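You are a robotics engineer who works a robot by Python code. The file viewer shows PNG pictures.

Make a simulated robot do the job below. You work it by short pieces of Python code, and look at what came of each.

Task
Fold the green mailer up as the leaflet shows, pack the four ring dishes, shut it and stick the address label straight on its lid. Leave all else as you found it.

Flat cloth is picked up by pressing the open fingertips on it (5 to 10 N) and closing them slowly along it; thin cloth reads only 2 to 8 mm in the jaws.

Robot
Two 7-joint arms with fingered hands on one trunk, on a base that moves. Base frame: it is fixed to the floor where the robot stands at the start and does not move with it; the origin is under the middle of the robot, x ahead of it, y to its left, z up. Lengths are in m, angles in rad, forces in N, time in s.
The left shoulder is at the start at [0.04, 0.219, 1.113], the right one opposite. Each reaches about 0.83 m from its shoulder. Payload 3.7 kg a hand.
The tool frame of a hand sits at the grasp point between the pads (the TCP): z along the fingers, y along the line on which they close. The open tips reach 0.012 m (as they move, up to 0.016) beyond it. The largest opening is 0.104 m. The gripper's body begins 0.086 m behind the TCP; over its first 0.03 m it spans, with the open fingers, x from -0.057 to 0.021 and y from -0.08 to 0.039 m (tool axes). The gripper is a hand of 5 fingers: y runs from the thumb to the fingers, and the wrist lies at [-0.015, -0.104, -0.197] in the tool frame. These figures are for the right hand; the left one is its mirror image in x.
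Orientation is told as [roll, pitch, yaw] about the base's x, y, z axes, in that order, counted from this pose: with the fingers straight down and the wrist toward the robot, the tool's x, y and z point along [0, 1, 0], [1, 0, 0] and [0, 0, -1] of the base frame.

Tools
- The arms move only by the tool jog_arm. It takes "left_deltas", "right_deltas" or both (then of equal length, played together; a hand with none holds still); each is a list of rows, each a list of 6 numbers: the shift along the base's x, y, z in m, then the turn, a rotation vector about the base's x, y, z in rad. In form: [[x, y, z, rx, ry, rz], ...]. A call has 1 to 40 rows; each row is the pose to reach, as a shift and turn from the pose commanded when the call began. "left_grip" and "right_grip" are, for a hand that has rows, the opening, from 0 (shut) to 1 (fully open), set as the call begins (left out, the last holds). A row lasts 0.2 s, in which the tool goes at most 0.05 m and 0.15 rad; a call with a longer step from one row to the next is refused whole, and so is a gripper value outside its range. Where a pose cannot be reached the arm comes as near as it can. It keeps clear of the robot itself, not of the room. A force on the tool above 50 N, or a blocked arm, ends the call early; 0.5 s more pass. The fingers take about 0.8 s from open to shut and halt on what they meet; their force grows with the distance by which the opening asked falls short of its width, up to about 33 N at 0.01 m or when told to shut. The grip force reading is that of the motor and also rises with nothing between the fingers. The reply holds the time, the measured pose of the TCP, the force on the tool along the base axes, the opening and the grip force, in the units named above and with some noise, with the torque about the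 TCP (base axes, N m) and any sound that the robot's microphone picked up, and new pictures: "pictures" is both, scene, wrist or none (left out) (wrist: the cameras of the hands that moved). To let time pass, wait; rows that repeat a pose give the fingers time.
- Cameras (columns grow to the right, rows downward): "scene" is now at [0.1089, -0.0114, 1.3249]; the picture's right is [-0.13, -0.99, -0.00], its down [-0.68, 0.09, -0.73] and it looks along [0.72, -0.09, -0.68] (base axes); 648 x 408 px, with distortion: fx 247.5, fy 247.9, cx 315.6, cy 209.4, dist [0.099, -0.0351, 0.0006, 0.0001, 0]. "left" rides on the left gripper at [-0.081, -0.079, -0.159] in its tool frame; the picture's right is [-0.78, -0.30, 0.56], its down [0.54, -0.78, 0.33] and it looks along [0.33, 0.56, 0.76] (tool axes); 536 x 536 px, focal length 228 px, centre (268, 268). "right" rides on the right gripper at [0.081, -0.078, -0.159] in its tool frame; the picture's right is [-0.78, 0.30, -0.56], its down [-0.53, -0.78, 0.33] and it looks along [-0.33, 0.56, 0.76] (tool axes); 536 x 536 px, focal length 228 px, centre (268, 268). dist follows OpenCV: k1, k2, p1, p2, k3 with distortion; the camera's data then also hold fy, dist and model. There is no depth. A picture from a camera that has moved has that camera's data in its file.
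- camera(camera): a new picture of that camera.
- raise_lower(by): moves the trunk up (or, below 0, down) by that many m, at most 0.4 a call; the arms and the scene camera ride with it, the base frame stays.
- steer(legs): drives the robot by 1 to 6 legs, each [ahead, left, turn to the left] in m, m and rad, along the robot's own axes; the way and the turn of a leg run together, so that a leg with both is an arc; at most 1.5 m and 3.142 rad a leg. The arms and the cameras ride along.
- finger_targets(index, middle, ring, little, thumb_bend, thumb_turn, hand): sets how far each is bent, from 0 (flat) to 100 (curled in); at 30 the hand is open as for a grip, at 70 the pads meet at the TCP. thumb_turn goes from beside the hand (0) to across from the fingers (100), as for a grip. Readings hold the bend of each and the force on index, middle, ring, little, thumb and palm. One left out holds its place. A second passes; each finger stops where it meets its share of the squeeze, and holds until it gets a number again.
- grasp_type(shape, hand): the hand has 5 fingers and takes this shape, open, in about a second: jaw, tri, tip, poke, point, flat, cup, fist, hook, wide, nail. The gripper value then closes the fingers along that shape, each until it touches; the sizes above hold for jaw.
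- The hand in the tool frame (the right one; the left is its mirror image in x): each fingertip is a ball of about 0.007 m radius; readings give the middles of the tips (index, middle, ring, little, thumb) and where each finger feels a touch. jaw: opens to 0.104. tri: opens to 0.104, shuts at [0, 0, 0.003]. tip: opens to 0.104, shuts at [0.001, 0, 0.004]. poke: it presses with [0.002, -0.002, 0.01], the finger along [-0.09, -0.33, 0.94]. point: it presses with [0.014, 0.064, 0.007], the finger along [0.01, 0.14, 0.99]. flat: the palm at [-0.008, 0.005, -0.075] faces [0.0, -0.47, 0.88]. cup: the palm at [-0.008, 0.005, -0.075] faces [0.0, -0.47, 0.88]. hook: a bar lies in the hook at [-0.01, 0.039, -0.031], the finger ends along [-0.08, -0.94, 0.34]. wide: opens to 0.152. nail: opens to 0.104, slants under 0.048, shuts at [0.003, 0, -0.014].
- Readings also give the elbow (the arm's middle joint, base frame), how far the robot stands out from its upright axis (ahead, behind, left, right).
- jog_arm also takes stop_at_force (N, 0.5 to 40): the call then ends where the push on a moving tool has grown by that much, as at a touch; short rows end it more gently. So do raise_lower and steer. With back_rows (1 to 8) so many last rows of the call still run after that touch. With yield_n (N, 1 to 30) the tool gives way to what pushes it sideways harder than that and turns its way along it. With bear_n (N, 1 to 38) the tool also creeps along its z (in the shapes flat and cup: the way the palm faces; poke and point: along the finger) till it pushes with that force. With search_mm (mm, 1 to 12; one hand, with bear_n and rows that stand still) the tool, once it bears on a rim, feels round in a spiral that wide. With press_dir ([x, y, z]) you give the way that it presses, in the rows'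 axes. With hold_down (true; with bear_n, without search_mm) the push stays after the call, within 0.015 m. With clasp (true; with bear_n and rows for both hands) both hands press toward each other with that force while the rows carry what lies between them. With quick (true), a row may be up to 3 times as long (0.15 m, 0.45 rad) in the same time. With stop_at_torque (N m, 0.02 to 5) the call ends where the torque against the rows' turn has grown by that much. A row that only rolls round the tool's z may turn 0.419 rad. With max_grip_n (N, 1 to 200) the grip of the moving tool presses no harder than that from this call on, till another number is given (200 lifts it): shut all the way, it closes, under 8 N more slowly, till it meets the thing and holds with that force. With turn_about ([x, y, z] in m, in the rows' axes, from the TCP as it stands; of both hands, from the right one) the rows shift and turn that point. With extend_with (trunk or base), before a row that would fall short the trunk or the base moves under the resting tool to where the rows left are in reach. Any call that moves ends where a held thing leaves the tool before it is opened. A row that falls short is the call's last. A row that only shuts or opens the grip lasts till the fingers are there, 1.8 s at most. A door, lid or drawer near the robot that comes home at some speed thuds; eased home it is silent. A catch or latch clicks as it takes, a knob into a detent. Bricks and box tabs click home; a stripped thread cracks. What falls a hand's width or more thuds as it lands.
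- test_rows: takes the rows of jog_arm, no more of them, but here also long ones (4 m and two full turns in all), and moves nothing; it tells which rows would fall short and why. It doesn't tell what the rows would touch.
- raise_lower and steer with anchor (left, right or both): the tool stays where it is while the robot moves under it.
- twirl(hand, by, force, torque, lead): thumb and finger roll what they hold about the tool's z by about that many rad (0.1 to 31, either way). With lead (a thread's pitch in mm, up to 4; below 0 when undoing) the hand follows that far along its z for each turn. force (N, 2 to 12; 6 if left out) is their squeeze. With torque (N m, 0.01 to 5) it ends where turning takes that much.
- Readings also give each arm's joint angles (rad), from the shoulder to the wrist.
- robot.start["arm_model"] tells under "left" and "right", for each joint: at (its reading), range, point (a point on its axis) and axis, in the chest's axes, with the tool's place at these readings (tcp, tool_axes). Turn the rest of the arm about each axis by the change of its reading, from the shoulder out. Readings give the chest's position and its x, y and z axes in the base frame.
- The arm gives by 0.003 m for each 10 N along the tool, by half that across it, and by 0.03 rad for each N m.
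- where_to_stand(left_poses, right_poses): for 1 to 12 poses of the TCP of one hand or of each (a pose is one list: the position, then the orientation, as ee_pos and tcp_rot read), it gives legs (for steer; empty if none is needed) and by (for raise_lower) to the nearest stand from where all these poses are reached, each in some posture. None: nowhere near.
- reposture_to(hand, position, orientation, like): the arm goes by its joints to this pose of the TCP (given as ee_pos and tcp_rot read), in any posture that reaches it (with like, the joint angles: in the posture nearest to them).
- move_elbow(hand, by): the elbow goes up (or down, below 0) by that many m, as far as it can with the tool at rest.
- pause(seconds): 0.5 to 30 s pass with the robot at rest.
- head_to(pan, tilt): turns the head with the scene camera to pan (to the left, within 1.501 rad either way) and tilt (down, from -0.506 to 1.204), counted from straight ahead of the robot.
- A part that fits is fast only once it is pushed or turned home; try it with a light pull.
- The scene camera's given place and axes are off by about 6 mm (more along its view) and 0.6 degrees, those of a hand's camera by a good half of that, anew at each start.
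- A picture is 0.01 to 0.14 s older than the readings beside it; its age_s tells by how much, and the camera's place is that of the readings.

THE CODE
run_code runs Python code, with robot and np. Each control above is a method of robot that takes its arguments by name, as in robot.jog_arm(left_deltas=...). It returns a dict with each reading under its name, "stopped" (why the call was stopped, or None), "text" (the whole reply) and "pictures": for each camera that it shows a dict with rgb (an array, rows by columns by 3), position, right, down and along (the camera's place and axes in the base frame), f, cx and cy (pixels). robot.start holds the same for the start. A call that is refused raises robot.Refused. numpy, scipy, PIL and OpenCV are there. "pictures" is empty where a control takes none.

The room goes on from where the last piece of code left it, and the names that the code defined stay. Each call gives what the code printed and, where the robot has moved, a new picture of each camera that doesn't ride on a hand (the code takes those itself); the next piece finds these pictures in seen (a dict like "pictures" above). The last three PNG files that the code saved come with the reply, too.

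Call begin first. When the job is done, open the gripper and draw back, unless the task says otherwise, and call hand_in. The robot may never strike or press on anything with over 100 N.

Request:
begin()

```text
The code runs in /workdir/runs/start0.
t: 0.0
left_ee_pos: [0.4561, 0.1491, 1.0837]
left_tcp_rot: [-0.001, 0.004, 0.0]
left_contact_force: [-1.4, -0.5, 0.2]
left_torque: [-0.02, -0.01, 0.0]
left_gripper_width: 0.1036
left_gripper_force: 0.0
left_shape: jaw
left_bend: [30.0, 30.0, 30.0, 30.0, 30.0, 97.0]
left_finger forces: [0.1, 0.1, 0.0, 0.1, 0.1, 0.1]
left_fingertips: [[-0.0066, 0.0583, 0.0032], [0.0109, 0.0597, 0.0039], [0.0286, 0.0601, 0.0007], [0.043, 0.0573, -0.0189], [-0.0007, -0.0589, 0.0027]]
left_joint angles: [1.6, 0.7, -0.99, 2.03, 1.21, -1.892, 1.133]
left_elbow: [0.2918, 0.4088, 1.1314]
right_ee_pos: [0.436, -0.227, 1.0661]
right_tcp_rot: [0.0, 0.001, 0.001]
right_contact_force: [0.7, 1.3, -0.4]
right_torque: [-0.02, -0.02, -0.01]
right_gripper_width: 0.1037
right_gripper_force: 0.0
right_shape: jaw
right_bend: [30.0, 30.0, 30.0, 30.0, 30.0, 97.0]
right_finger forces: [0.0, 0.1, 0.0, 0.0, 0.0, 0.0]
right_fingertips: [[0.006, 0.0583, 0.0032], [-0.0114, 0.0597, 0.004], [-0.0278, 0.0592, 0.0002], [-0.0426, 0.0569, -0.0187], [0.0, -0.0591, 0.0027]]
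right_joint angles: [1.379, 0.908, -0.747, 2.143, -1.932, 1.904, -2.173]
right_elbow: [0.2425, -0.4601, 1.0888]
trunk travel left (down, up): [-0.35, 0.121]
robot x, y, heading: [0.0007, -0.0021, -0.001]
stands out: [0.532, 0.374, 0.485, 0.538]
chest position: [0.0023, 0.0005, 1.1118]
chest axes: [[1.0, 0.0, -0.0018], [0.0, 1.0, 0.0004], [0.0018, -0.0004, 1.0]]
head pan, tilt: [-0.126, 0.75]
at 0 s; pictures: scene
```

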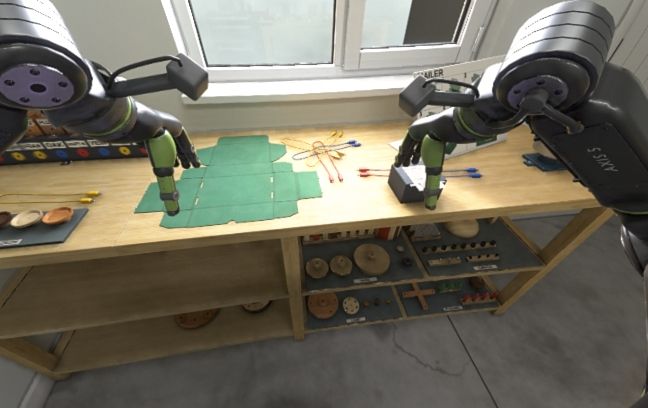

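```python
from PIL import Image
import cv2, time
print(robot.start.keys())
print(robot.start['pictures']['scene'].keys())
print(robot.start['arm_model'])
def save(pic,name,scale=1,crop=None):
    a=pic['rgb'] if isinstance(pic,dict) else pic
    if crop is not None:
        a=a[crop[1]:crop[3],crop[0]:crop[2]]
    im=Image.fromarray(np.asarray(a).astype(np.uint8))
    if scale!=1: im=im.resize((int(im.width*scale),int(im.height*scale)),Image.BICUBIC)
    im.save(name)
r=robot.camera(camera='left'); L=r['pictures']['left']; save(L,'l.png',2)
r=robot.camera(camera='right'); R=r['pictures']['right']; save(R,'r.png',2)
S=robot.start['pictures']['scene']; save(S,'s.png',2.5)
print({k:v for k,v in S.items() if k!='rgb'})
print({k:v for k,v in L.items() if k!='rgb'})
```

```text
dict_keys(['stopped', 'text', 't', 'left_ee_pos', 'left_tcp_rot', 'left_contact_force', 'left_torque', 'left_gripper_width', 'left_gripper_force', 'left_shape', 'left_bend', 'left_finger forces', 'left_fingertips', 'left_joint angles', 'left_elbow', 'right_ee_pos', 'right_tcp_rot', 'right_contact_force', 'right_torque', 'right_gripper_width', 'right_gripper_force', 'right_shape', 'right_bend', 'right_finger forces', 'right_fingertips', 'right_joint angles', 'right_elbow', 'trunk travel left (down, up)', 'robot x, y, heading', 'stands out', 'chest position', 'chest axes', 'head pan, tilt', 'pictures', 'arm_model'])
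dict_keys(['position', 'right', 'down', 'along', 'f', 'cx', 'cy', 'fy', 'dist', 'model', 'age_s', 'rgb'])
{'left': {'at': [1.59994, 0.70058, -0.9903, 2.02982, 1.20882, -1.89194, 1.13342], 'range': [[-1.15192, 2.96706], [-0.40143, 2.56563], [-2.56563, 2.56563], [0.03491, 2.51327], [-2.86234, 2.86234], [-2.00713, 2.00713], [-3.00197, 3.00197]], 'point': [[0.038, 0.151, 0.0006], [0.038, 0.2195, 0.0006], [0.1107, 0.2809, 0.0028], [0.2908, 0.4112, 0.0193], [0.3212, 0.3367, 0.0712], [0.347, 0.1657, 0.17], [0.3802, 0.1656, 0.1262]], 'axis': [[0.0, -1.0, 0.0004], [-0.0309, 0.0004, 0.9995], [-0.7641, -0.6446, -0.0234], [0.3792, -0.4196, -0.8247], [-0.1292, 0.8586, -0.4962], [-0.7225, -0.4242, -0.5459], [-0.6037, 0.0023, 0.7972]], 'slides': [False, False, False, False, False, False, False], 'tcp': [0.4518, 0.1502, -0.027], 'tool_axes': [[0.0009, 1.0, -0.0022], [1.0, -0.0009, 0.0023], [0.0023, -0.0023, -1.0]]}, 'right': {'at': [1.37951, 0.90757, -0.7463, 2.14379, -1.93156, 1.90363, -2.17381], 'range': [[-1.15192, 2.96706], [-0.40143, 2.56563], [-2.56563, 2.56563], [0.03491, 2.51327], [-2.86234, 2.86234], [-2.00713, 2.00713], [-3.00197, 3.00197]], 'point': [[0.038, -0.1502, 0.0007], [0.038, -0.2187, 0.0007], [0.0955, -0.2937, -0.0103], [0.243, -0.4604, -0.0236], [0.2819, -0.3961, 0.0359], [0.3277, -0.2411, 0.1522], [0.3609, -0.2411, 0.1083]], 'axis': [[0.0, -1.0, 0.0004], [-0.1884, -0.0004, -0.9821], [0.6046, -0.7881, -0.1157], [-0.4403, -0.4517, 0.7759], [0.23, 0.7786, 0.5838], [-0.6565, 0.567, -0.4975], [0.6038, -0.0003, -0.7971]], 'slides': [False, False, False, False, False, False, False], 'tcp': [0.4327, -0.2262, -0.0448], 'tool_axes': [[0.0001, 1.0, -0.0004], [1.0, -0.0001, 0.0025], [0.0025, -0.0004, -1.0]]}}
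{'position': array([ 0.1089, -0.0114,  1.3249]), 'right': array([-1.251e-01, -9.921e-01, -1.000e-04]), 'down': array([-0.6779,  0.0856, -0.7302]), 'along': array([ 0.7245, -0.0913, -0.6833]), 'f': 247.5, 'cx': 315.6, 'cy': 209.4, 'fy': 247.9, 'dist': array([ 0.099 , -0.0351,  0.0006,  0.0001,  0.    ]), 'model': 'radial', 'age_s': 0.041}
{'position': array([0.3778, 0.0689, 1.2415]), 'right': array([-0.2966, -0.7774, -0.5547]), 'down': array([-0.7775,  0.5339, -0.3324]), 'along': array([ 0.5546,  0.3327, -0.7628]), 'f': 228.3, 'cx': 268.0, 'cy': 268.0, 'age_s': 0.028}
at 0 s; pictures: l.png, r.png, s.png
```

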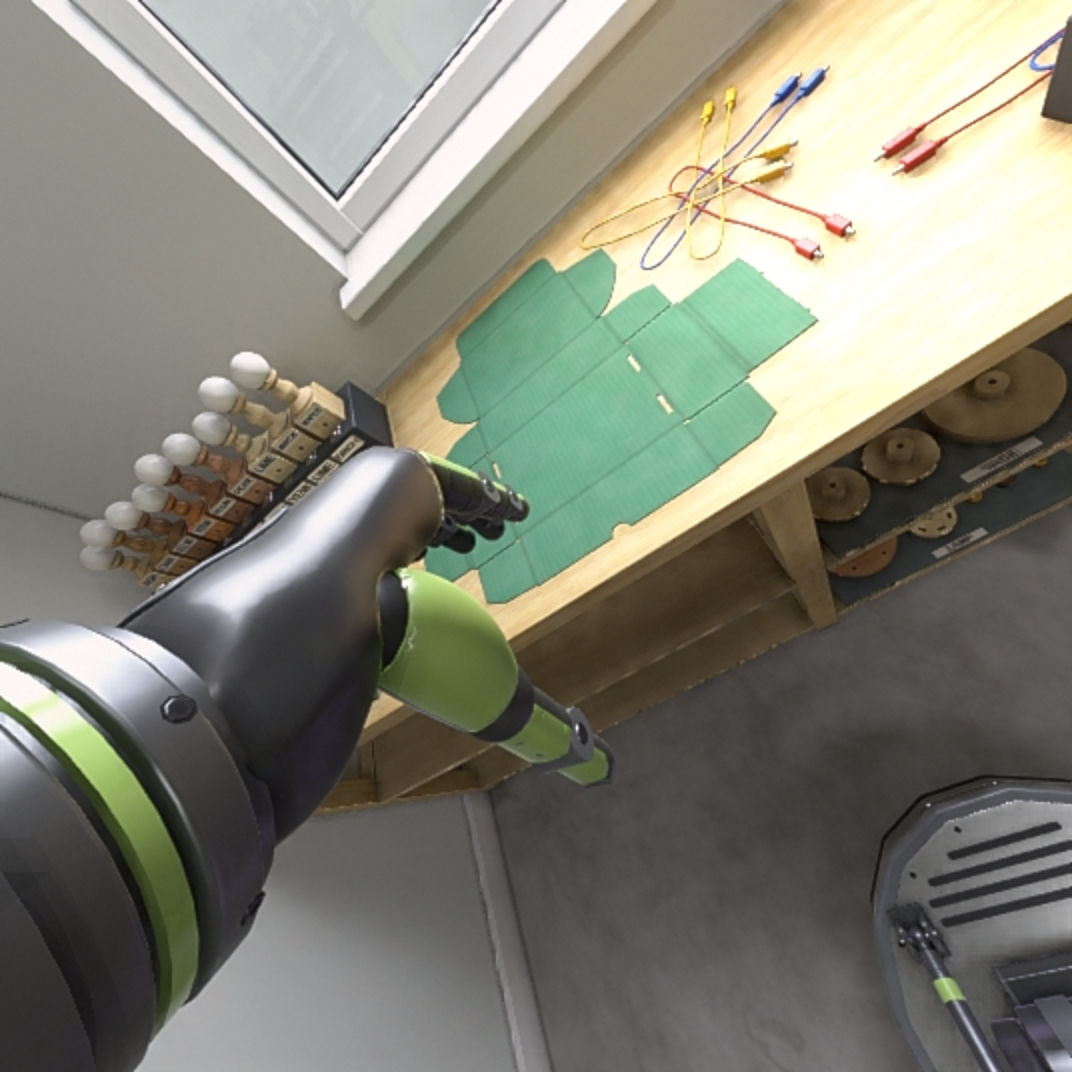

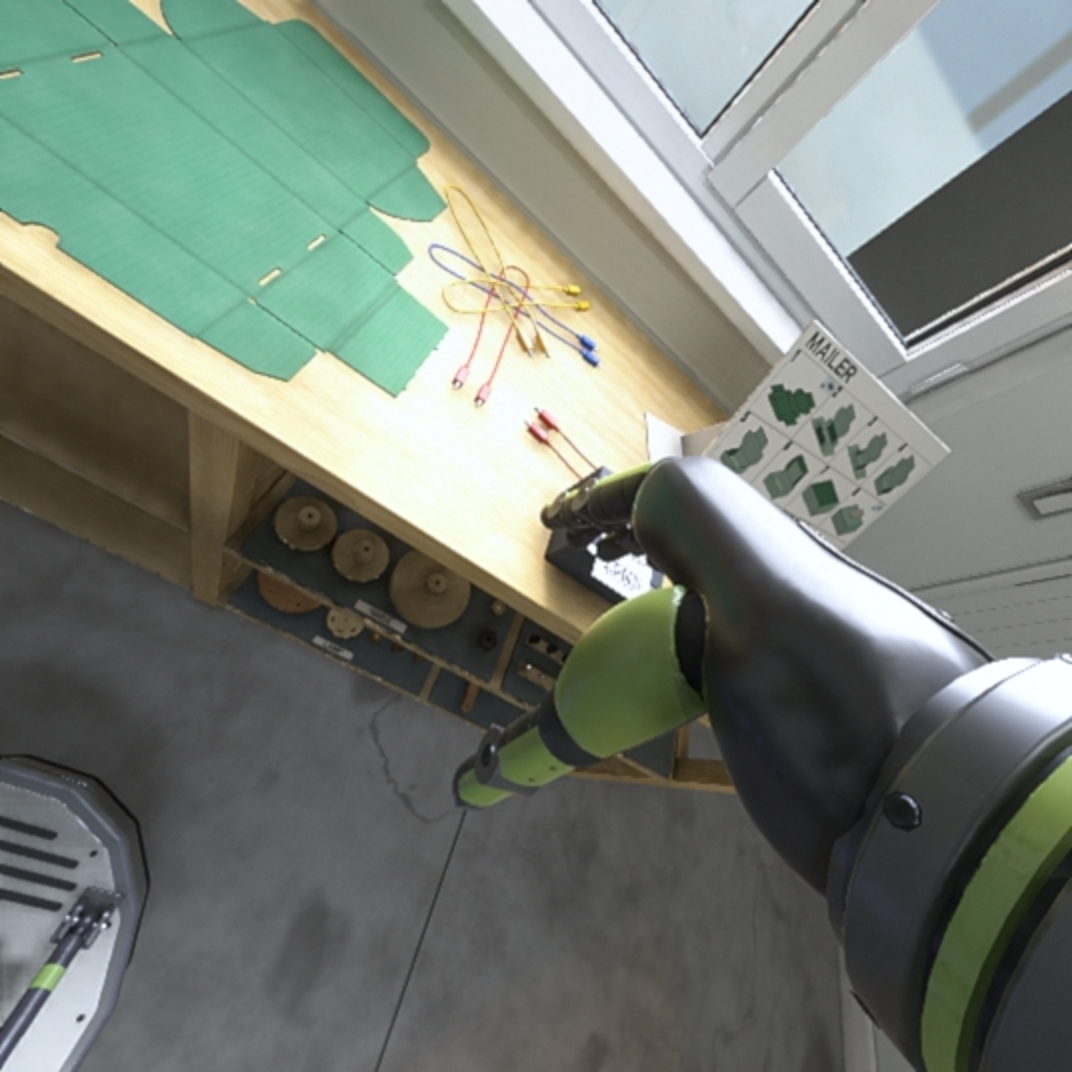

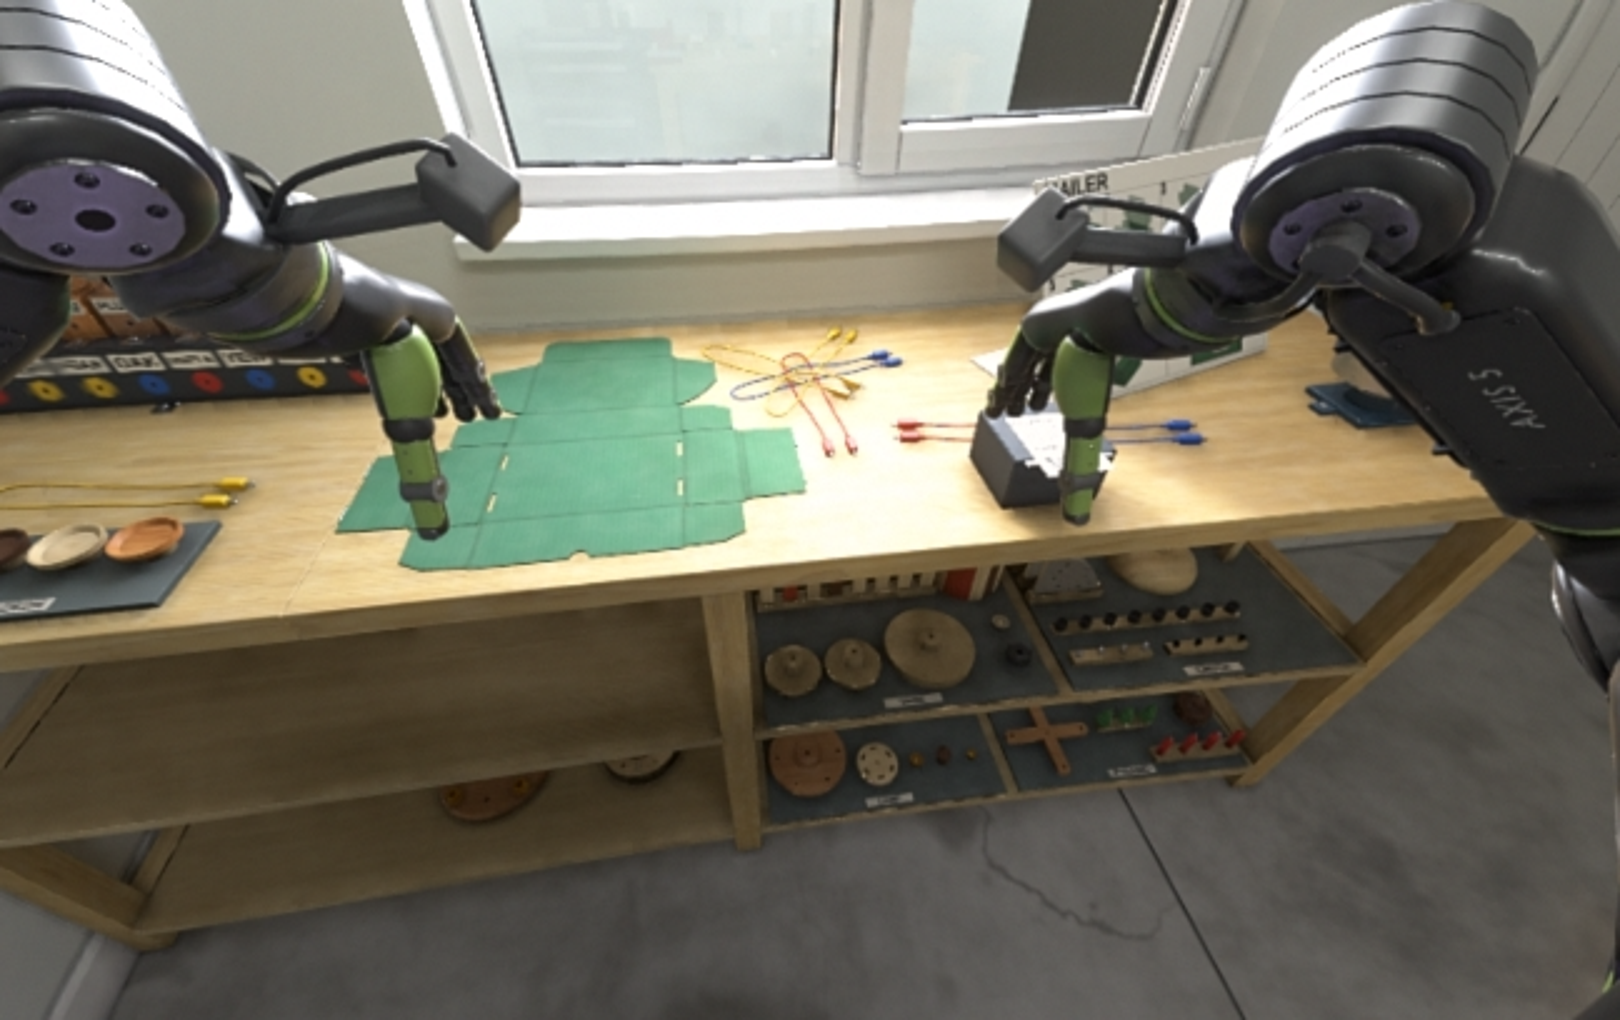

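```python
from scipy.spatial.transform import Rotation as Rot
np.set_printoptions(precision=4,suppress=True,linewidth=160)
def Kof(p): return np.array([[p['f'],0,p['cx']],[0,p.get('fy',p['f']),p['cy']],[0,0,1.]])
def Rof(p): return np.array([p['right'],p['down'],p['along']]).T
def ray(p,u,v):
    d=p.get('dist',None)
    x=cv2.undistortPoints(np.array([[[u,v]]],float),Kof(p),None if d is None else np.array(d,float)).ravel()
    r=Rof(p)@np.array([x[0],x[1],1]); return np.array(p['position']),r/np.linalg.norm(r)
def hit(p,u,v,z):
    o,r=ray(p,u,v); return o+r*(z-o[2])/r[2]
def proj(p,P):
    P=np.atleast_2d(P); c=(P-np.array(p['position']))@Rof(p)
    d=p.get('dist',None)
    uv,_=cv2.projectPoints(c,np.zeros(3),np.zeros(3),Kof(p),None if d is None else np.array(d,float))
    return uv.reshape(-1,2)
def tri(obs):
    A=np.zeros((3,3));b=np.zeros(3);rs=[]
    for p,u,v in obs:
        o,r=ray(p,u,v);M=np.eye(3)-np.outer(r,r);A+=M;b+=M@o;rs.append((o,M))
    X=np.linalg.solve(A,b); return X,[round(float(np.linalg.norm(M@(X-o))),4) for o,M in rs]
# right wing corners
print(tri([(S,805/2.5,491/2.5),(L,818/2,321/2),(R,396/2,397/2)]))
print(tri([(S,792/2.5,428/2.5),(L,739/2,258/2),(R,447/2,327/2)]))
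print(tri([(S,580/2.5,553/2.5),(L,621/2,525/2),(R,38/2,226/2)]))
print(tri([(S,1033/2.5,180/2.5),(R,815/2,320/2)]))
```

```text
(array([ 0.7102, -0.1104,  0.8114]), [0.0026, 0.0018, 0.0028])
(array([ 0.8507, -0.1096,  0.8131]), [0.0004, 0.0019, 0.0021])
(array([0.6235, 0.1568, 0.8272]), [0.0041, 0.0054, 0.0021])
(array([ 0.99  , -0.4555,  1.0749]), [0.0072, 0.0072])
at 0 s; pictures: none, as the robot has not moved
```

```python
R0=np.array([[0,1,0],[1,0,0],[0,0,-1.]]).T
def rpy2R(rpy): return Rot.from_euler('xyz',rpy).as_matrix()@R0
def R2rpy(R): return Rot.from_matrix(R@R0.T).as_euler('xyz')
last=dict(robot.start)
def upd(r):
    global last
    last=dict(last); last.update(r); return r
def pose(h): return np.array(last[h+'_ee_pos']),rpy2R(last[h+'_tcp_rot'])
CAMP={'left':np.array([-0.081,-0.079,-0.159]),'right':np.array([0.081,-0.078,-0.159])}
def camrot(h,pic):
    p,Rm=pose(h); return Rm.T@Rof(pic), Rm.T@(pic['position']-p)
CR={}
CR['left'],CAMP['left']=camrot('left',L); CR['right'],CAMP['right']=camrot('right',R)
print(CR,CAMP)
def rows_between(p0,R_0,wps,step=0.04,astep=0.12,n_fix=None):
    rows=[];pp,RR=p0,R_0
    for (p,Rm) in wps:
        rv=Rot.from_matrix(Rm@RR.T).as_rotvec()
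        n=max(1,int(np.ceil(max(np.linalg.norm(p-pp)/step,np.linalg.norm(rv)/astep))))
        if n_fix: n=n_fix
        for i in range(1,n+1):
            q=pp+(p-pp)*i/n; Q=Rot.from_rotvec(rv*i/n).as_matrix()@RR
            rows.append(list(q-p0)+list(Rot.from_matrix(Q@R_0.T).as_rotvec()))
        pp,RR=p,Rm
    return [[float(x) for x in r] for r in rows]
def brief(r,hs=('left','right')):
    s='t=%.1f stopped=%s'%(r['t'],r.get('stopped'))
    for h in hs:
        s+='\n %s p=%s rpy=%s F=%s w=%.4f'%(h,np.array(r[h+'_ee_pos']),np.array(r[h+'_tcp_rot']),np.array(r[h+'_contact_force']),r[h+'_gripper_width'])
    print(s)
def test(h,wps):
    p0,R_0=pose(h)
    rows=rows_between(p0,R_0,wps,step=0.1,astep=0.3)
    r=robot.test_rows(**{h+'_deltas':rows}); print(r['text'])
def lookpose(h,c,target,up):
    a=np.array(target)-c;a/=np.linalg.norm(a)
    rt=np.cross(a,up);rt/=np.linalg.norm(rt);d=np.cross(a,rt)
    Rc=np.array([rt,d,a]).T
    Rm=Rc@CR[h].T
    U,_,V=np.linalg.svd(Rm);Rm=U@V
    return c-Rm@CAMP[h],Rm
def lookpose_min(h,c,target,Rref=None):
    if Rref is None: Rref=pose(h)[1]
    a=np.array(target)-c;a/=np.linalg.norm(a)
    a0=Rref@CR[h][:,2]; ax=np.cross(a0,a); an=np.arctan2(np.linalg.norm(ax),a0@a)
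    Rm=Rot.from_rotvec(ax/np.linalg.norm(ax)*an).as_matrix()@Rref
    return c-Rm@CAMP[h],Rm
for nm,(u,v) in dict(tl=(815,320),tr=(950,450),br=(842,549)).items(): print(nm,ray(R,u/2,v/2))
print(hit(S,1268/2.5,351/2.5,0.812),hit(S,1110/2.5,398/2.5,0.812))
print(tri([(S,1268/2.5,351/2.5),(R,842/2,549/2)]))
for (u,v) in [(0,670),(700,572),(1480,495),(1030,305),(470,335)]: print(hit(S,u/2.5,v/2.5,0.812))
```

```text
{'left': array([[-0.7768,  0.5342,  0.3335],
       [-0.2944, -0.7762,  0.5576],
       [ 0.5567,  0.335 ,  0.7602]]), 'right': array([[-0.7773, -0.5328, -0.3345],
       [ 0.2942, -0.7777,  0.5555],
       [-0.5562,  0.3335,  0.7613]])} {'left': array([-0.0804, -0.0789, -0.1574]), 'right': array([ 0.0819, -0.0773, -0.158 ])}
tl (array([ 0.3588, -0.1452,  1.2242]), array([ 0.8731, -0.4401, -0.2096]))
tr (array([ 0.3588, -0.1452,  1.2242]), array([ 0.7113, -0.6881, -0.1432]))
br (array([ 0.3588, -0.1452,  1.2242]), array([ 0.6071, -0.7223, -0.3312]))
[ 0.9609 -0.8998  0.812 ] [ 0.8654 -0.5916  0.812 ]
(array([ 0.7537, -0.6511,  0.9734]), [0.0335, 0.0335])
[0.5491 0.6634 0.812 ]
[0.5867 0.0286 0.812 ]
[ 0.5995 -0.904   0.812 ]
[ 1.1908 -0.6036  0.812 ]
[1.193  0.4062 0.812 ]
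at 0 s; pictures: none, as the robot has not moved
```

```python
p,Rm=lookpose_min('right',np.array([0.62,-0.55,1.15]),[0.95,-0.72,0.88])
print(p,R2rpy(Rm))
test('right',[(p,Rm)])
```

```text
[ 0.7325 -0.641   1.0207] [-0.0922 -0.2204  0.0461]
right hand would fall short: row 4, 5, 6 (row 4: joint 7 at its end (1 is at the shoulder); short by 0.042 m and 0.017 rad; no clear posture reaches the last pose from here; it does with the base 0.2 m ahead and 0.0 to the left; with extend_with the robot looks for a place from which the rows are in reach)
right fingertips at the last pose, as now bent (base frame): [[0.789, -0.632, 1.03], [0.791, -0.649, 1.031], [0.79, -0.666, 1.036], [0.784, -0.679, 1.056], [0.675, -0.643, 1.006]]
at 0 s; pictures: scene
```

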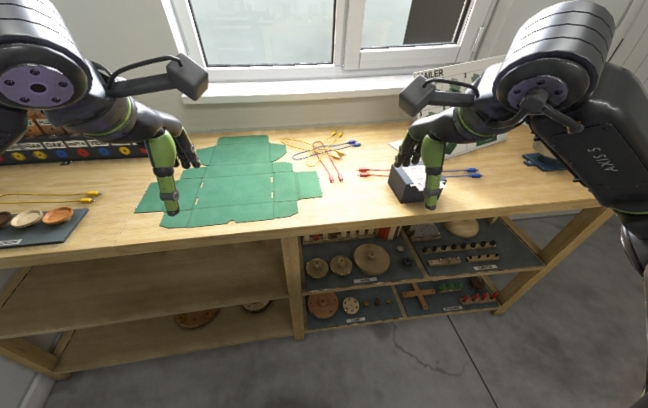

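```python
AM=robot.start['arm_model']
def fk_chest(h,q,full=False):
    m=AM[h]; T=np.eye(4); pts=[];axs=[]
    for i in range(7):
        a=np.array(m['axis'][i]);a=a/np.linalg.norm(a);pt=np.array(m['point'][i])
        pts.append(T[:3,:3]@pt+T[:3,3]);axs.append(T[:3,:3]@a)
        Ri=Rot.from_rotvec(a*(q[i]-m['at'][i])).as_matrix()
        Ti=np.eye(4);Ti[:3,:3]=Ri;Ti[:3,3]=pt-Ri@pt
        T=T@Ti
    p=T[:3,:3]@np.array(m['tcp'])+T[:3,3]; Rm=T[:3,:3]@np.array(m['tool_axes']).T
    if full: return p,Rm,np.array(pts),np.array(axs)
    return p,Rm
def chest(): return np.array(last['chest position']),np.array(last['chest axes']).T
def fk(h,q):
    c,C=chest();p,Rm=fk_chest(h,q);return c+C@p,C@Rm
print(fk('right',last['right_joint angles']),pose('right'))
r=upd(robot.steer(legs=[[0.12,-0.25,0]])); print(r['text'])
save(r['pictures']['scene'],'s.png',2)
```

```text
(array([ 0.435 , -0.226 ,  1.0657]), array([[ 0.0021,  1.    , -0.0006],
       [ 1.    , -0.0021, -0.    ],
       [-0.    , -0.0006, -1.    ]])) (array([ 0.436 , -0.227 ,  1.0661]), array([[-0.001,  1.   , -0.001],
       [ 1.   ,  0.001, -0.   ],
       [-0.   , -0.001, -1.   ]]))
t: 2.4
left_ee_pos: [0.5773, -0.102, 1.0829]
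left_tcp_rot: [0.001, 0.006, 0.002]
left_contact_force: [0.0, 0.0, -0.1]
left_torque: [0.02, -0.01, 0.0]
left_gripper_width: 0.1036
left_gripper_force: 0.1
left_shape: jaw
left_bend: [30.0, 30.0, 30.0, 30.0, 30.0, 97.0]
left_finger forces: [0.0, 0.0, 0.0, 0.1, 0.1, 0.0]
left_fingertips: [[-0.0066, 0.0583, 0.0032], [0.0109, 0.0597, 0.0039], [0.0286, 0.0601, 0.0007], [0.043, 0.0573, -0.0189], [-0.0007, -0.0589, 0.0027]]
left_joint angles: [1.6, 0.698, -0.991, 2.026, 1.208, -1.892, 1.133]
left_elbow: [0.4147, 0.162, 1.1271]
right_ee_pos: [0.5578, -0.4785, 1.0648]
right_tcp_rot: [0.002, 0.003, 0.003]
right_contact_force: [0.9, -0.7, 0.3]
right_torque: [-0.01, 0.01, 0.0]
right_gripper_width: 0.1037
right_gripper_force: 0.0
right_shape: jaw
right_bend: [30.0, 30.0, 30.0, 30.0, 30.0, 97.0]
right_finger forces: [0.0, 0.1, 0.0, 0.0, 0.1, 0.0]
right_fingertips: [[0.006, 0.0583, 0.0032], [-0.0114, 0.0597, 0.004], [-0.0278, 0.0592, 0.0002], [-0.0426, 0.0569, -0.0187], [0.0, -0.0591, 0.0027]]
right_joint angles: [1.379, 0.909, -0.747, 2.142, -1.93, 1.902, -2.176]
right_elbow: [0.3669, -0.7141, 1.0863]
trunk travel left (down, up): [-0.35, 0.121]
robot x, y, heading: [0.1205, -0.2548, 0.003]
stands out: [0.533, 0.373, 0.484, 0.539]
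chest position: [0.1221, -0.2511, 1.113]
chest axes: [[1.0, 0.0016, -0.0022], [-0.0015, 1.0, 0.0012], [0.0022, -0.0012, 1.0]]
head pan, tilt: [-0.126, 0.75]
at 2 s; pictures: scene, s.png
```

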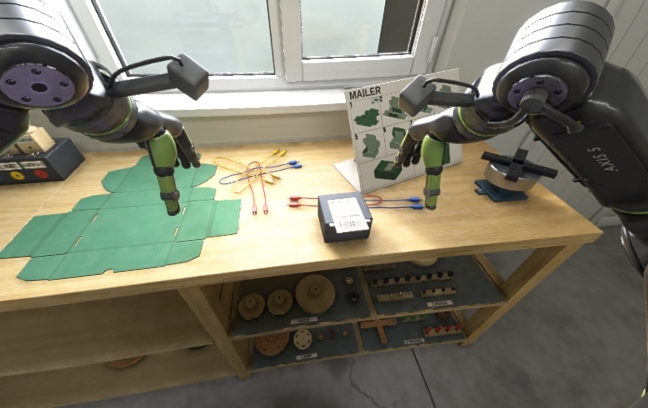

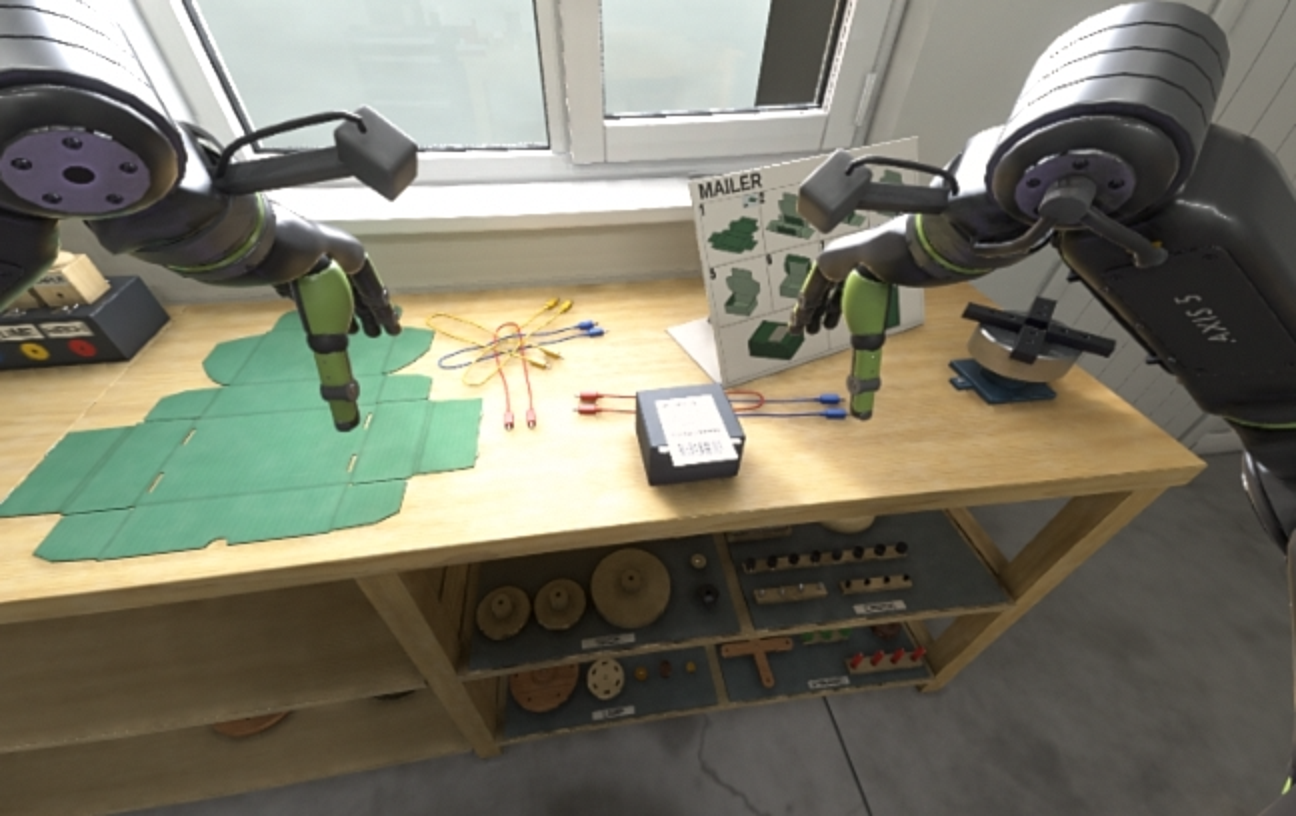

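```python
S2=r['pictures']['scene']
print(tri([(S,1033/2.5,180/2.5),(S2,689/2,177/2),(R,815/2,320/2)]))
print(tri([(S2,917/2,137/2),(R,950/2,450/2)]))
print(hit(S2,724/2,388/2,.812),hit(S2,923/2,323/2,.812))
def move(h,wps,step=0.04,astep=0.12,grip=None,show=True,hold=0,**kw):
    if isinstance(wps,tuple): wps=[wps]
    p0,R_0=pose(h)
    rows=rows_between(p0,R_0,wps,step,astep)
    rows+= [rows[-1]]*hold
    assert len(rows)<=40,len(rows)
    a={h+'_deltas':rows}
    if grip is not None: a[h+'_grip']=grip
    r=upd(robot.jog_arm(**a,**kw))
    if show: brief(r,(h,))
    return r
def cam(c): 
    r=robot.camera(camera=c); return r['pictures'][c]
p,Rm=lookpose_min('right',np.array([0.68,-0.52,1.13]),[0.93,-0.72,0.86])
print(p,R2rpy(Rm))
test('right',[(p,Rm)])
```

```text
(array([ 0.9467, -0.4329,  1.0883]), [0.006, 0.0043, 0.0088])
(array([ 1.054 , -0.8147,  1.0889]), [0.0049, 0.0049])
[ 0.8267 -0.4876  0.812 ] [ 0.9617 -0.8933  0.812 ]
[ 0.7652 -0.6293  0.9942] [-0.1474 -0.1004 -0.0572]
every row is in reach
right fingertips at the last pose, as now bent (base frame): [[0.822, -0.625, 0.997], [0.822, -0.642, 0.999], [0.82, -0.659, 1.005], [0.816, -0.67, 1.026], [0.705, -0.624, 0.987]]
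at 2 s; pictures: scene
```

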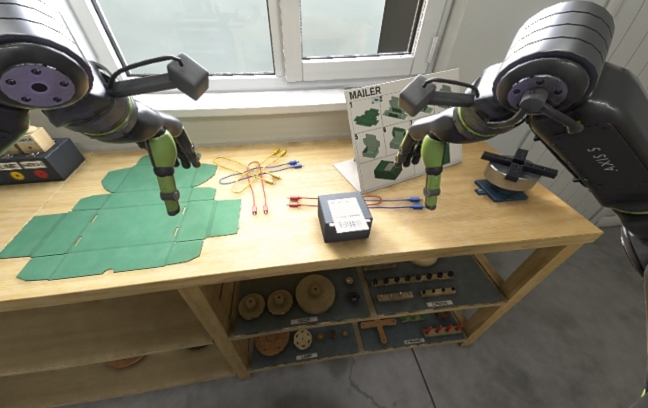

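```python
p,Rm=lookpose_min('right',np.array([0.68,-0.64,1.13]),[0.91,-0.78,0.86])
print(p,R2rpy(Rm))
r=move('right',(p,Rm))
R=cam('right'); save(R,'r.png',2.5)
```

```text
[ 0.7672 -0.7287  0.9811] [-0.044  -0.0652  0.0008]
t=5.9 stopped=None
 right p=[ 0.7485 -0.7063  0.9893] rpy=[-0.039 -0.058  0.   ] F=[-0.5 -0.7  0.5] w=0.1038
at 6 s; pictures: scene, r.png
```

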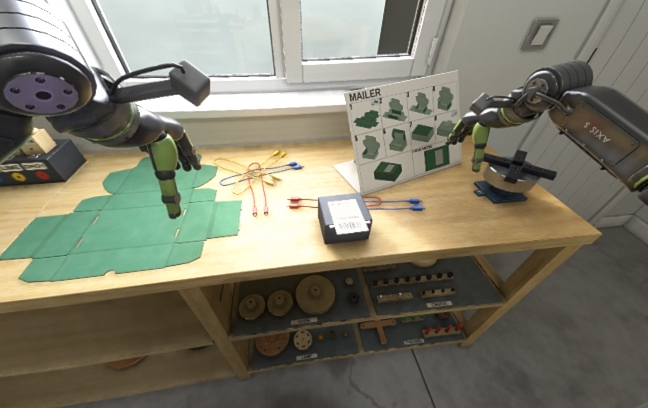

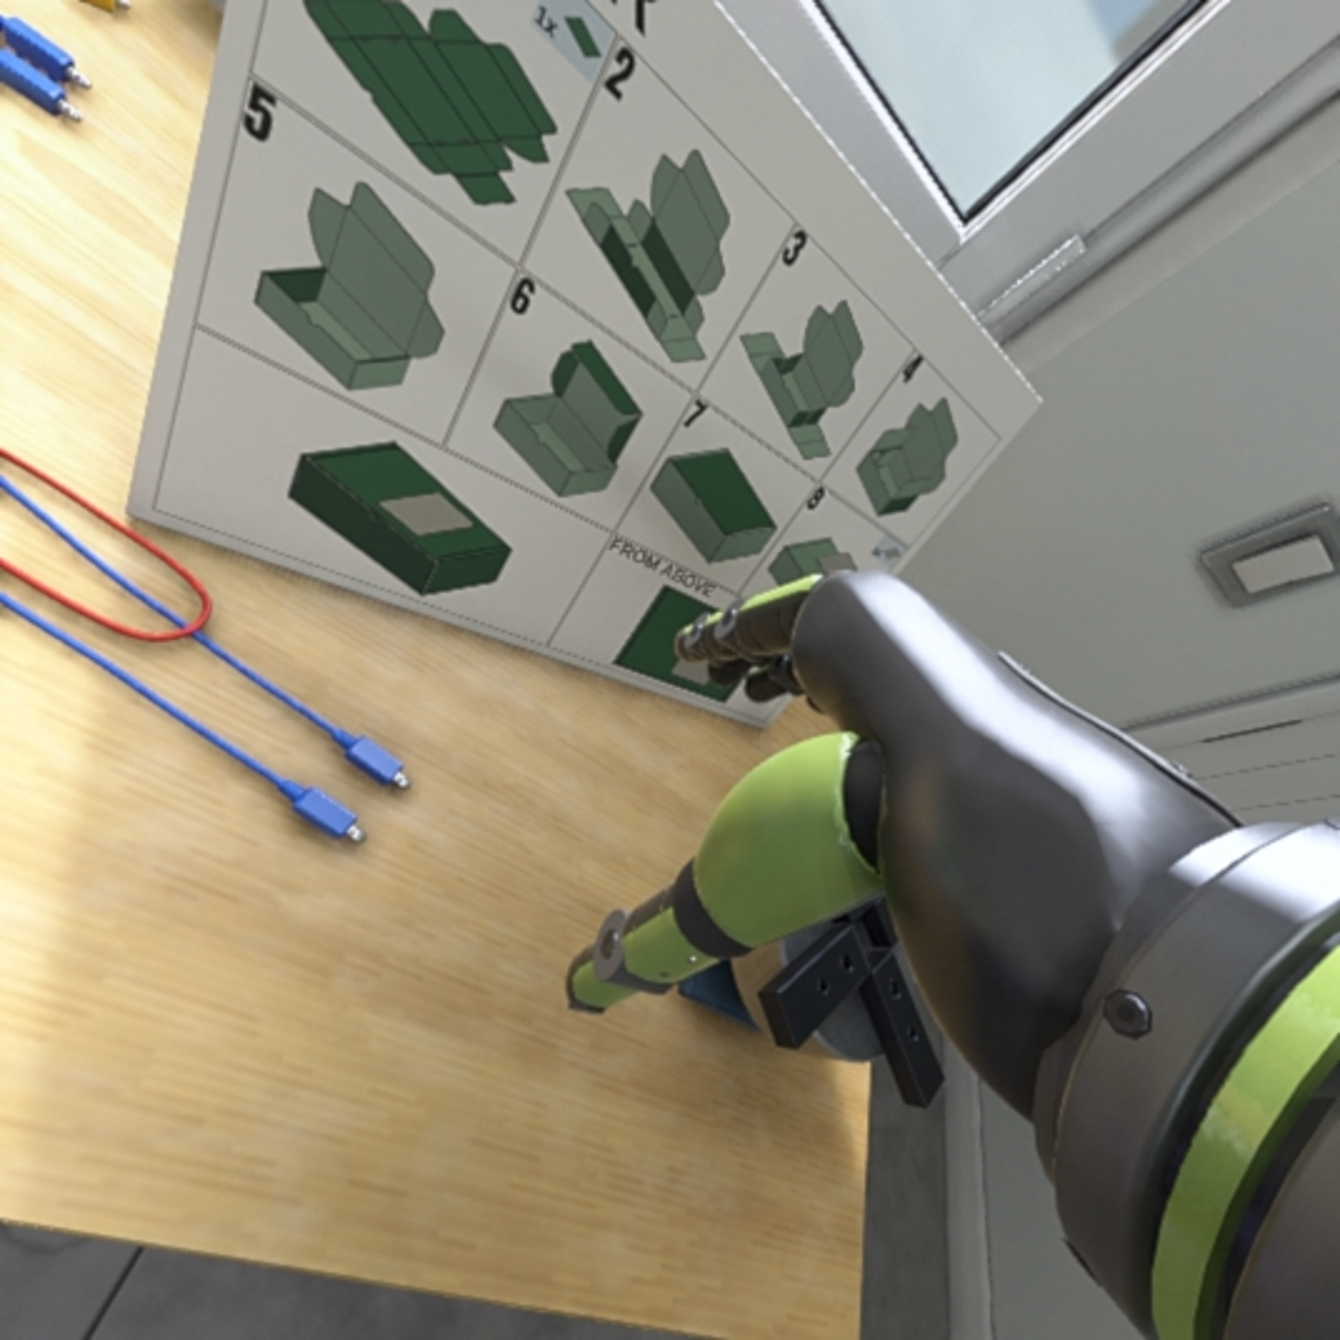

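```python
for z in (0.15,0.25,0.35): print(z,hit(L,985/2,778/2,z),hit(L,900/2,810/2,z),hit(L,875/2,880/2,z))
S3=seen['scene']
BL=hit(R,130/2.5,515/2.5,.812);BR=hit(R,765/2.5,727/2.5,.812)
TR,e=tri([(R,1042/2.5,400/2.5),(S2,917/2,137/2)]);print(BL,BR,TR,e)
ex=(BR-BL);W=np.linalg.norm(ex);ex/=W; ey=TR-BR; ey-=ex*(ey@ex);H=np.linalg.norm(ey);ey/=H; nrm=np.cross(ex,ey);print(W,H,ex,ey,nrm)
def rect(p,O,ex,ey,W,H,ppm=3000):
    xs=np.arange(0,W,1/ppm);ys=np.arange(H,0,-1/ppm)
    X,Y=np.meshgrid(xs,ys);P=O+X[...,None]*ex+Y[...,None]*ey
    c=(P.reshape(-1,3)-np.array(p['position']))@Rof(p)
    x=c[:,0]/c[:,2];y=c[:,1]/c[:,2]
    d=p.get('dist',None)
    if d is not None:
        r2=x*x+y*y;k=1+d[0]*r2+d[1]*r2*r2+d[4]*r2**3
        x,y=x*k+2*d[2]*x*y+d[3]*(r2+2*x*x),y*k+d[2]*(r2+2*y*y)+2*d[3]*x*y
        x[r2>3.2]=1e3
    u=p['f']*x+p['cx'];v=p.get('fy',p['f'])*y+p['cy'];u[c[:,2]<0.01]=-100
    return cv2.remap(np.ascontiguousarray(p['rgb']).astype(np.uint8),u.reshape(X.shape).astype(np.float32),v.reshape(X.shape).astype(np.float32),cv2.INTER_CUBIC)
LF=(BL.copy(),ex.copy(),ey.copy(),W,H,nrm.copy())
def leafpt(a,b): return LF[0]+LF[1]*a+LF[2]*b
c=leafpt(0.14,0.2)+nrm*0.2
p,Rm=lookpose_min('right',c,leafpt(0.25,0.10));print(c,p,R2rpy(Rm))
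print('tip clearance',[(p+Rm@np.array(t)-BL)@nrm for t in last['right_fingertips']])
test('right',[(p,Rm)])
```

```text
0.15 [ 0.2681 -0.0405  0.15  ] [0.2625 0.0948 0.15  ] [0.1853 0.1897 0.15  ]
0.25 [ 0.2782 -0.0305  0.25  ] [0.273  0.0924 0.25  ] [0.2029 0.1787 0.25  ]
0.35 [ 0.2882 -0.0205  0.35  ] [0.2836 0.0901 0.35  ] [0.2205 0.1676 0.35  ]
[ 0.8148 -0.4802  0.812 ] [ 0.9474 -0.8932  0.812 ] [ 1.1197 -0.8583  1.0768] [0.0025, 0.0025]
0.4337114892878077 0.3172355282942616 [ 0.3057 -0.9521  0.    ] [0.5242 0.1683 0.8348] [-0.7948 -0.2552  0.5506]
[ 0.8035 -0.6309  1.0891] [ 0.8827 -0.7034  0.9274] [0.0427 0.0036 0.0333]
tip clearance [np.float64(0.01663583796252572), np.float64(0.018629681390183214), np.float64(0.024509897889800278), np.float64(0.039921396961835054), np.float64(0.11263166346043996)]
right hand would fall short: row 1, 2 (row 1: joint 7 at its end (1 is at the shoulder); short by 0.062 m and 0.052 rad; no clear posture reaches the last pose from here; it does with the base 0.2 m ahead and 0.0 to the left; with extend_with the robot looks for a place from which the rows are in reach)
right fingertips at the last pose, as now bent (base frame): [[0.94, -0.693, 0.924], [0.941, -0.71, 0.922], [0.942, -0.727, 0.926], [0.94, -0.743, 0.944], [0.823, -0.703, 0.925]]
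at 6 s; pictures: scene
```

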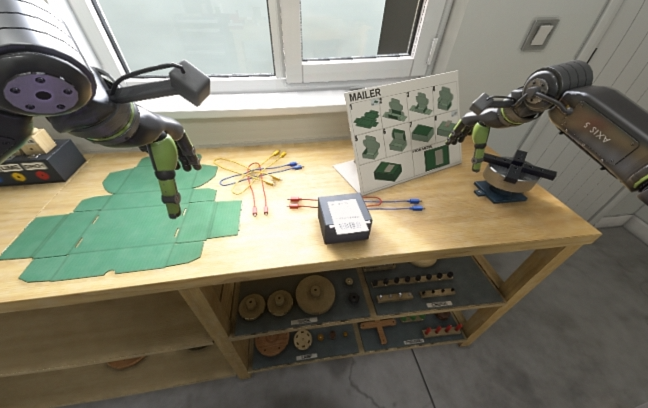

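```python
r=move('right',(np.array([0.6,-0.55,1.08]),rpy2R([0,0,0])))
upd(robot.grasp_type(shape='fist',hand='right'))
r=upd(robot.steer(legs=[[0.11,-0.3,0]])); brief(r); print(r['robot x, y, heading'])
def clear(h,p,Rm): return np.round([(p+Rm@np.array(t)-BL)@nrm for t in last[h+'_fingertips']+[[0,0.041,-0.05],[0,0,-0.012]]],3)
for yaw in (0,0.3,0.6):
    c=leafpt(0.14,0.22)+nrm*0.2
    p,Rm=lookpose_min('right',c,leafpt(0.23,0.11),rpy2R([0,0,yaw]));print(c,p,R2rpy(Rm),clear('right',p,Rm))
    test('right',[(p,Rm)])
```

```text
t=7.7 stopped=None
 right p=[ 0.5987 -0.5475  1.08  ] rpy=[-0.003 -0.005 -0.006] F=[-0.2  0.6  1.3] w=0.1038
t=11.9 stopped=None
 left p=[ 0.6854 -0.4017  1.0825] rpy=[0.    0.003 0.005] F=[ 1.  -0.3  1.3] w=0.1036
 right p=[ 0.7106 -0.8485  1.0795] rpy=[-0.001 -0.006  0.   ] F=[0.4 0.5 1.1] w=0.0000
[0.2295, -0.5557, 0.01]
[ 0.814  -0.6275  1.1058] [ 0.8857 -0.6871  0.9356] [0.1123 0.0545 0.0585] [0.098 0.101 0.109 0.115 0.057 0.056 0.071]
every row is in reach
right fingertips at the last pose, as now bent (base frame): [[0.882, -0.687, 0.994], [0.882, -0.702, 0.991], [0.88, -0.719, 0.995], [0.881, -0.731, 0.998], [0.903, -0.668, 0.956]]
[ 0.814  -0.6275  1.1058] [ 0.8894 -0.6937  0.9397] [-0.0039  0.1245  0.2446] [0.096 0.097 0.103 0.107 0.057 0.051 0.071]
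every row is in reach
right fingertips at the last pose, as now bent (base frame): [[0.888, -0.687, 0.997], [0.891, -0.702, 0.997], [0.892, -0.718, 1.003], [0.896, -0.729, 1.007], [0.903, -0.669, 0.957]]
[ 0.814  -0.6275  1.1058] [ 0.8945 -0.699   0.9443] [-0.1073  0.2151  0.4253] [0.092 0.092 0.096 0.098 0.057 0.046 0.07 ]
right hand would fall short: row 3 (row 3: joint 7 at its end (1 is at the shoulder); short by 0.004 m and 0.017 rad; another posture of the arm reaches the last pose; with extend_with the robot looks for a place from which the rows are in reach)
right fingertips at the last pose, as now bent (base frame): [[0.894, -0.685, 1.001], [0.9, -0.699, 1.002], [0.905, -0.713, 1.01], [0.911, -0.723, 1.015], [0.904, -0.67, 0.957]]
at 12 s; pictures: scene
```

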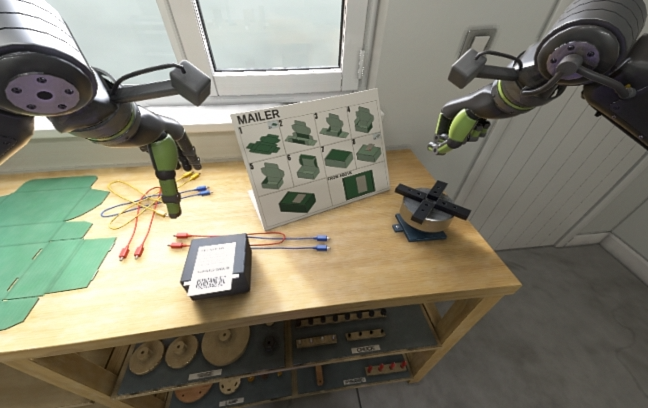

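```python
S4=seen['scene']
c=leafpt(0.13,0.21)+nrm*0.21
p,Rm=lookpose_min('right',c,leafpt(0.24,0.11),rpy2R([0,0,0.2]));print(p,clear('right',p,Rm))
r=move('right',[(np.array([0.75,-0.72,1.05]),Rm),(p,Rm)])
R1=cam('right'); save(rect(R1,*LF[:5],ppm=3400),'r1.png')
c=leafpt(0.30,0.2)+nrm*0.21
p,Rm=lookpose_min('right',c,leafpt(0.41,0.10),rpy2R([0,0,0.2]));print(p,clear('right',p,Rm))
print(hit(S4,425,213,0.9),hit(S4,437,183,0.93),hit(S4,398,187,0.93))
```

```text
[ 0.8818 -0.6955  0.9441] [0.108 0.111 0.118 0.123 0.067 0.065 0.081]
t=14.9 stopped=None
 right p=[ 0.8801 -0.6935  0.9431] rpy=[-0.028  0.04   0.163] F=[-1.   0.5  1.4] w=0.0000
[ 0.9285 -0.8591  0.9358] [0.108 0.111 0.118 0.123 0.067 0.065 0.081]
[ 0.7499 -0.8844  0.9   ] [ 0.825  -0.9406  0.93  ] [ 0.8216 -0.8365  0.93  ]
at 15 s; pictures: scene, r1.png
```

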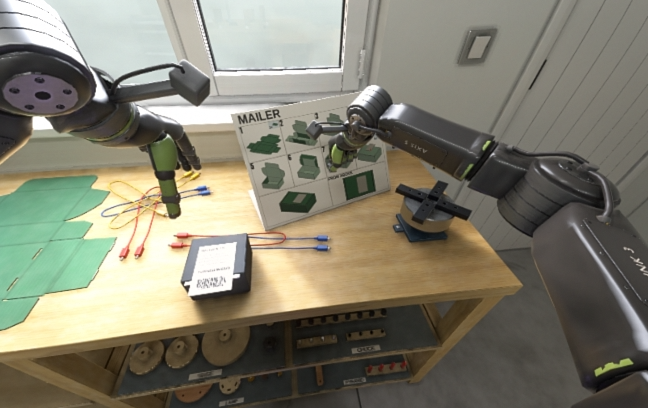

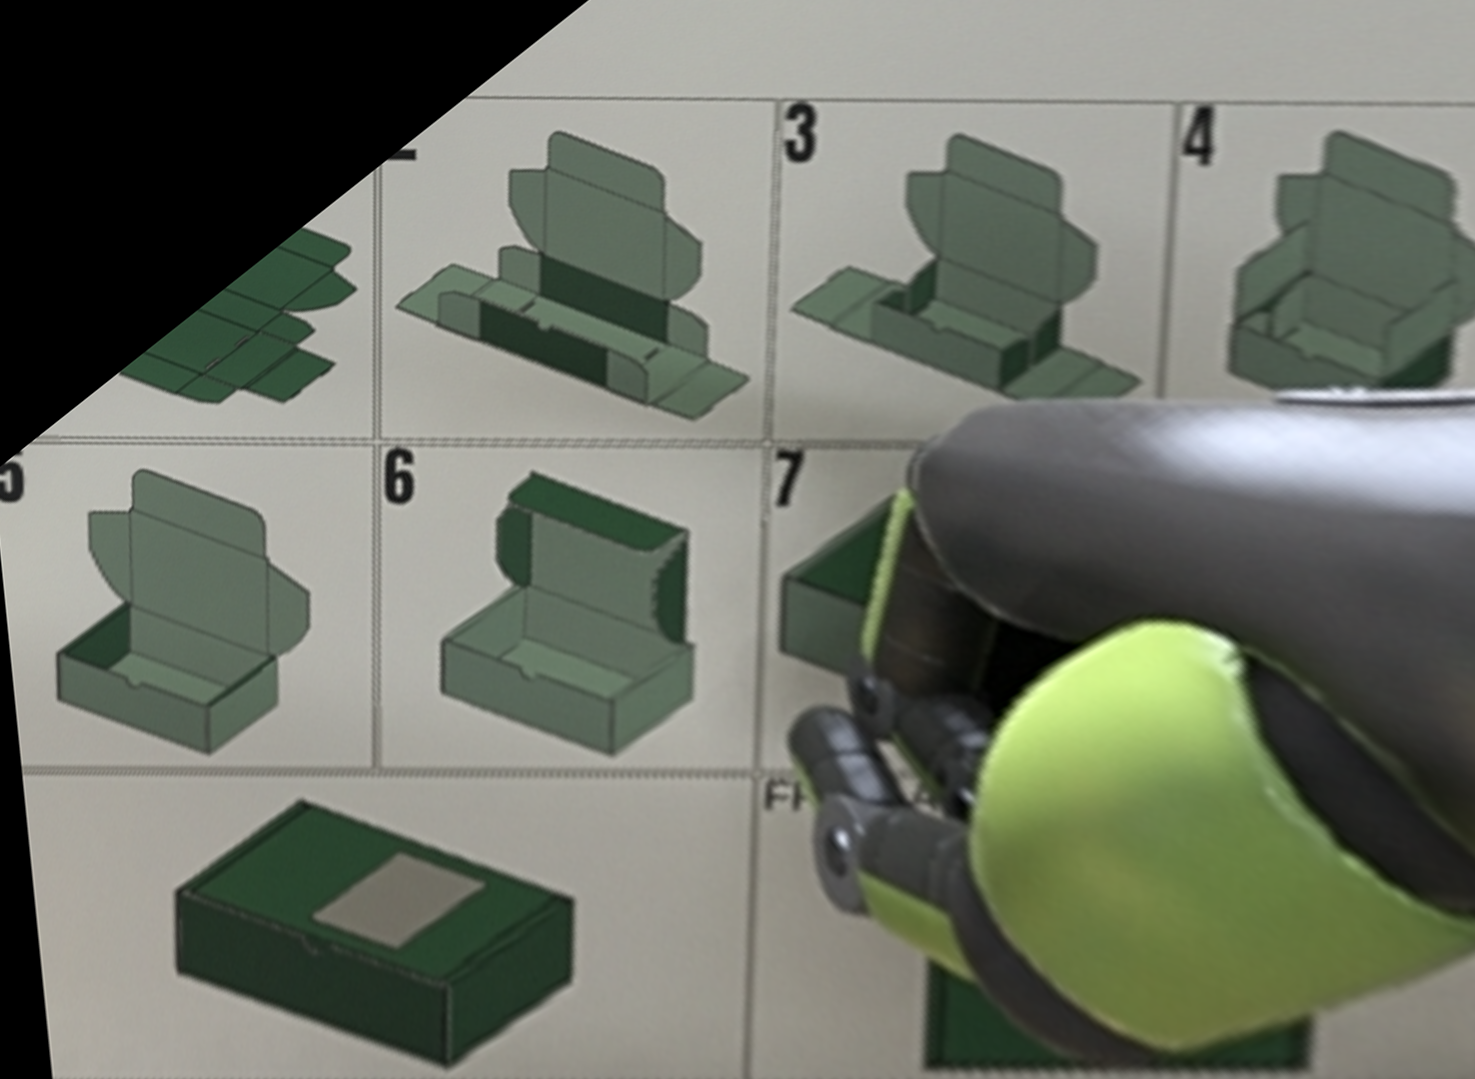

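```python
c=leafpt(0.30,0.19)+nrm*0.30
p,Rm=lookpose_min('right',c,leafpt(0.44,0.05),rpy2R([0,0,0.2]));print(p,clear('right',p,Rm))
p[2]=max(p[2],1.0)
r=move('right',[(np.array([0.82,-0.70,1.02]),Rm),(p,Rm)])
R2=cam('right'); save(rect(R2,*LF[:5],ppm=3400),'r1.png'); save(rect(S4,*LF[:5],ppm=2400),'s.png')
```

```text
[ 0.8528 -0.8762  0.9743] [0.194 0.196 0.203 0.208 0.153 0.151 0.166]
t=17.5 stopped=None
 right p=[ 0.8543 -0.879   1.0008] rpy=[0.005 0.04  0.185] F=[ 0.   0.  -0.4] w=0.0000
at 18 s; pictures: scene, r1.png, s.png
```

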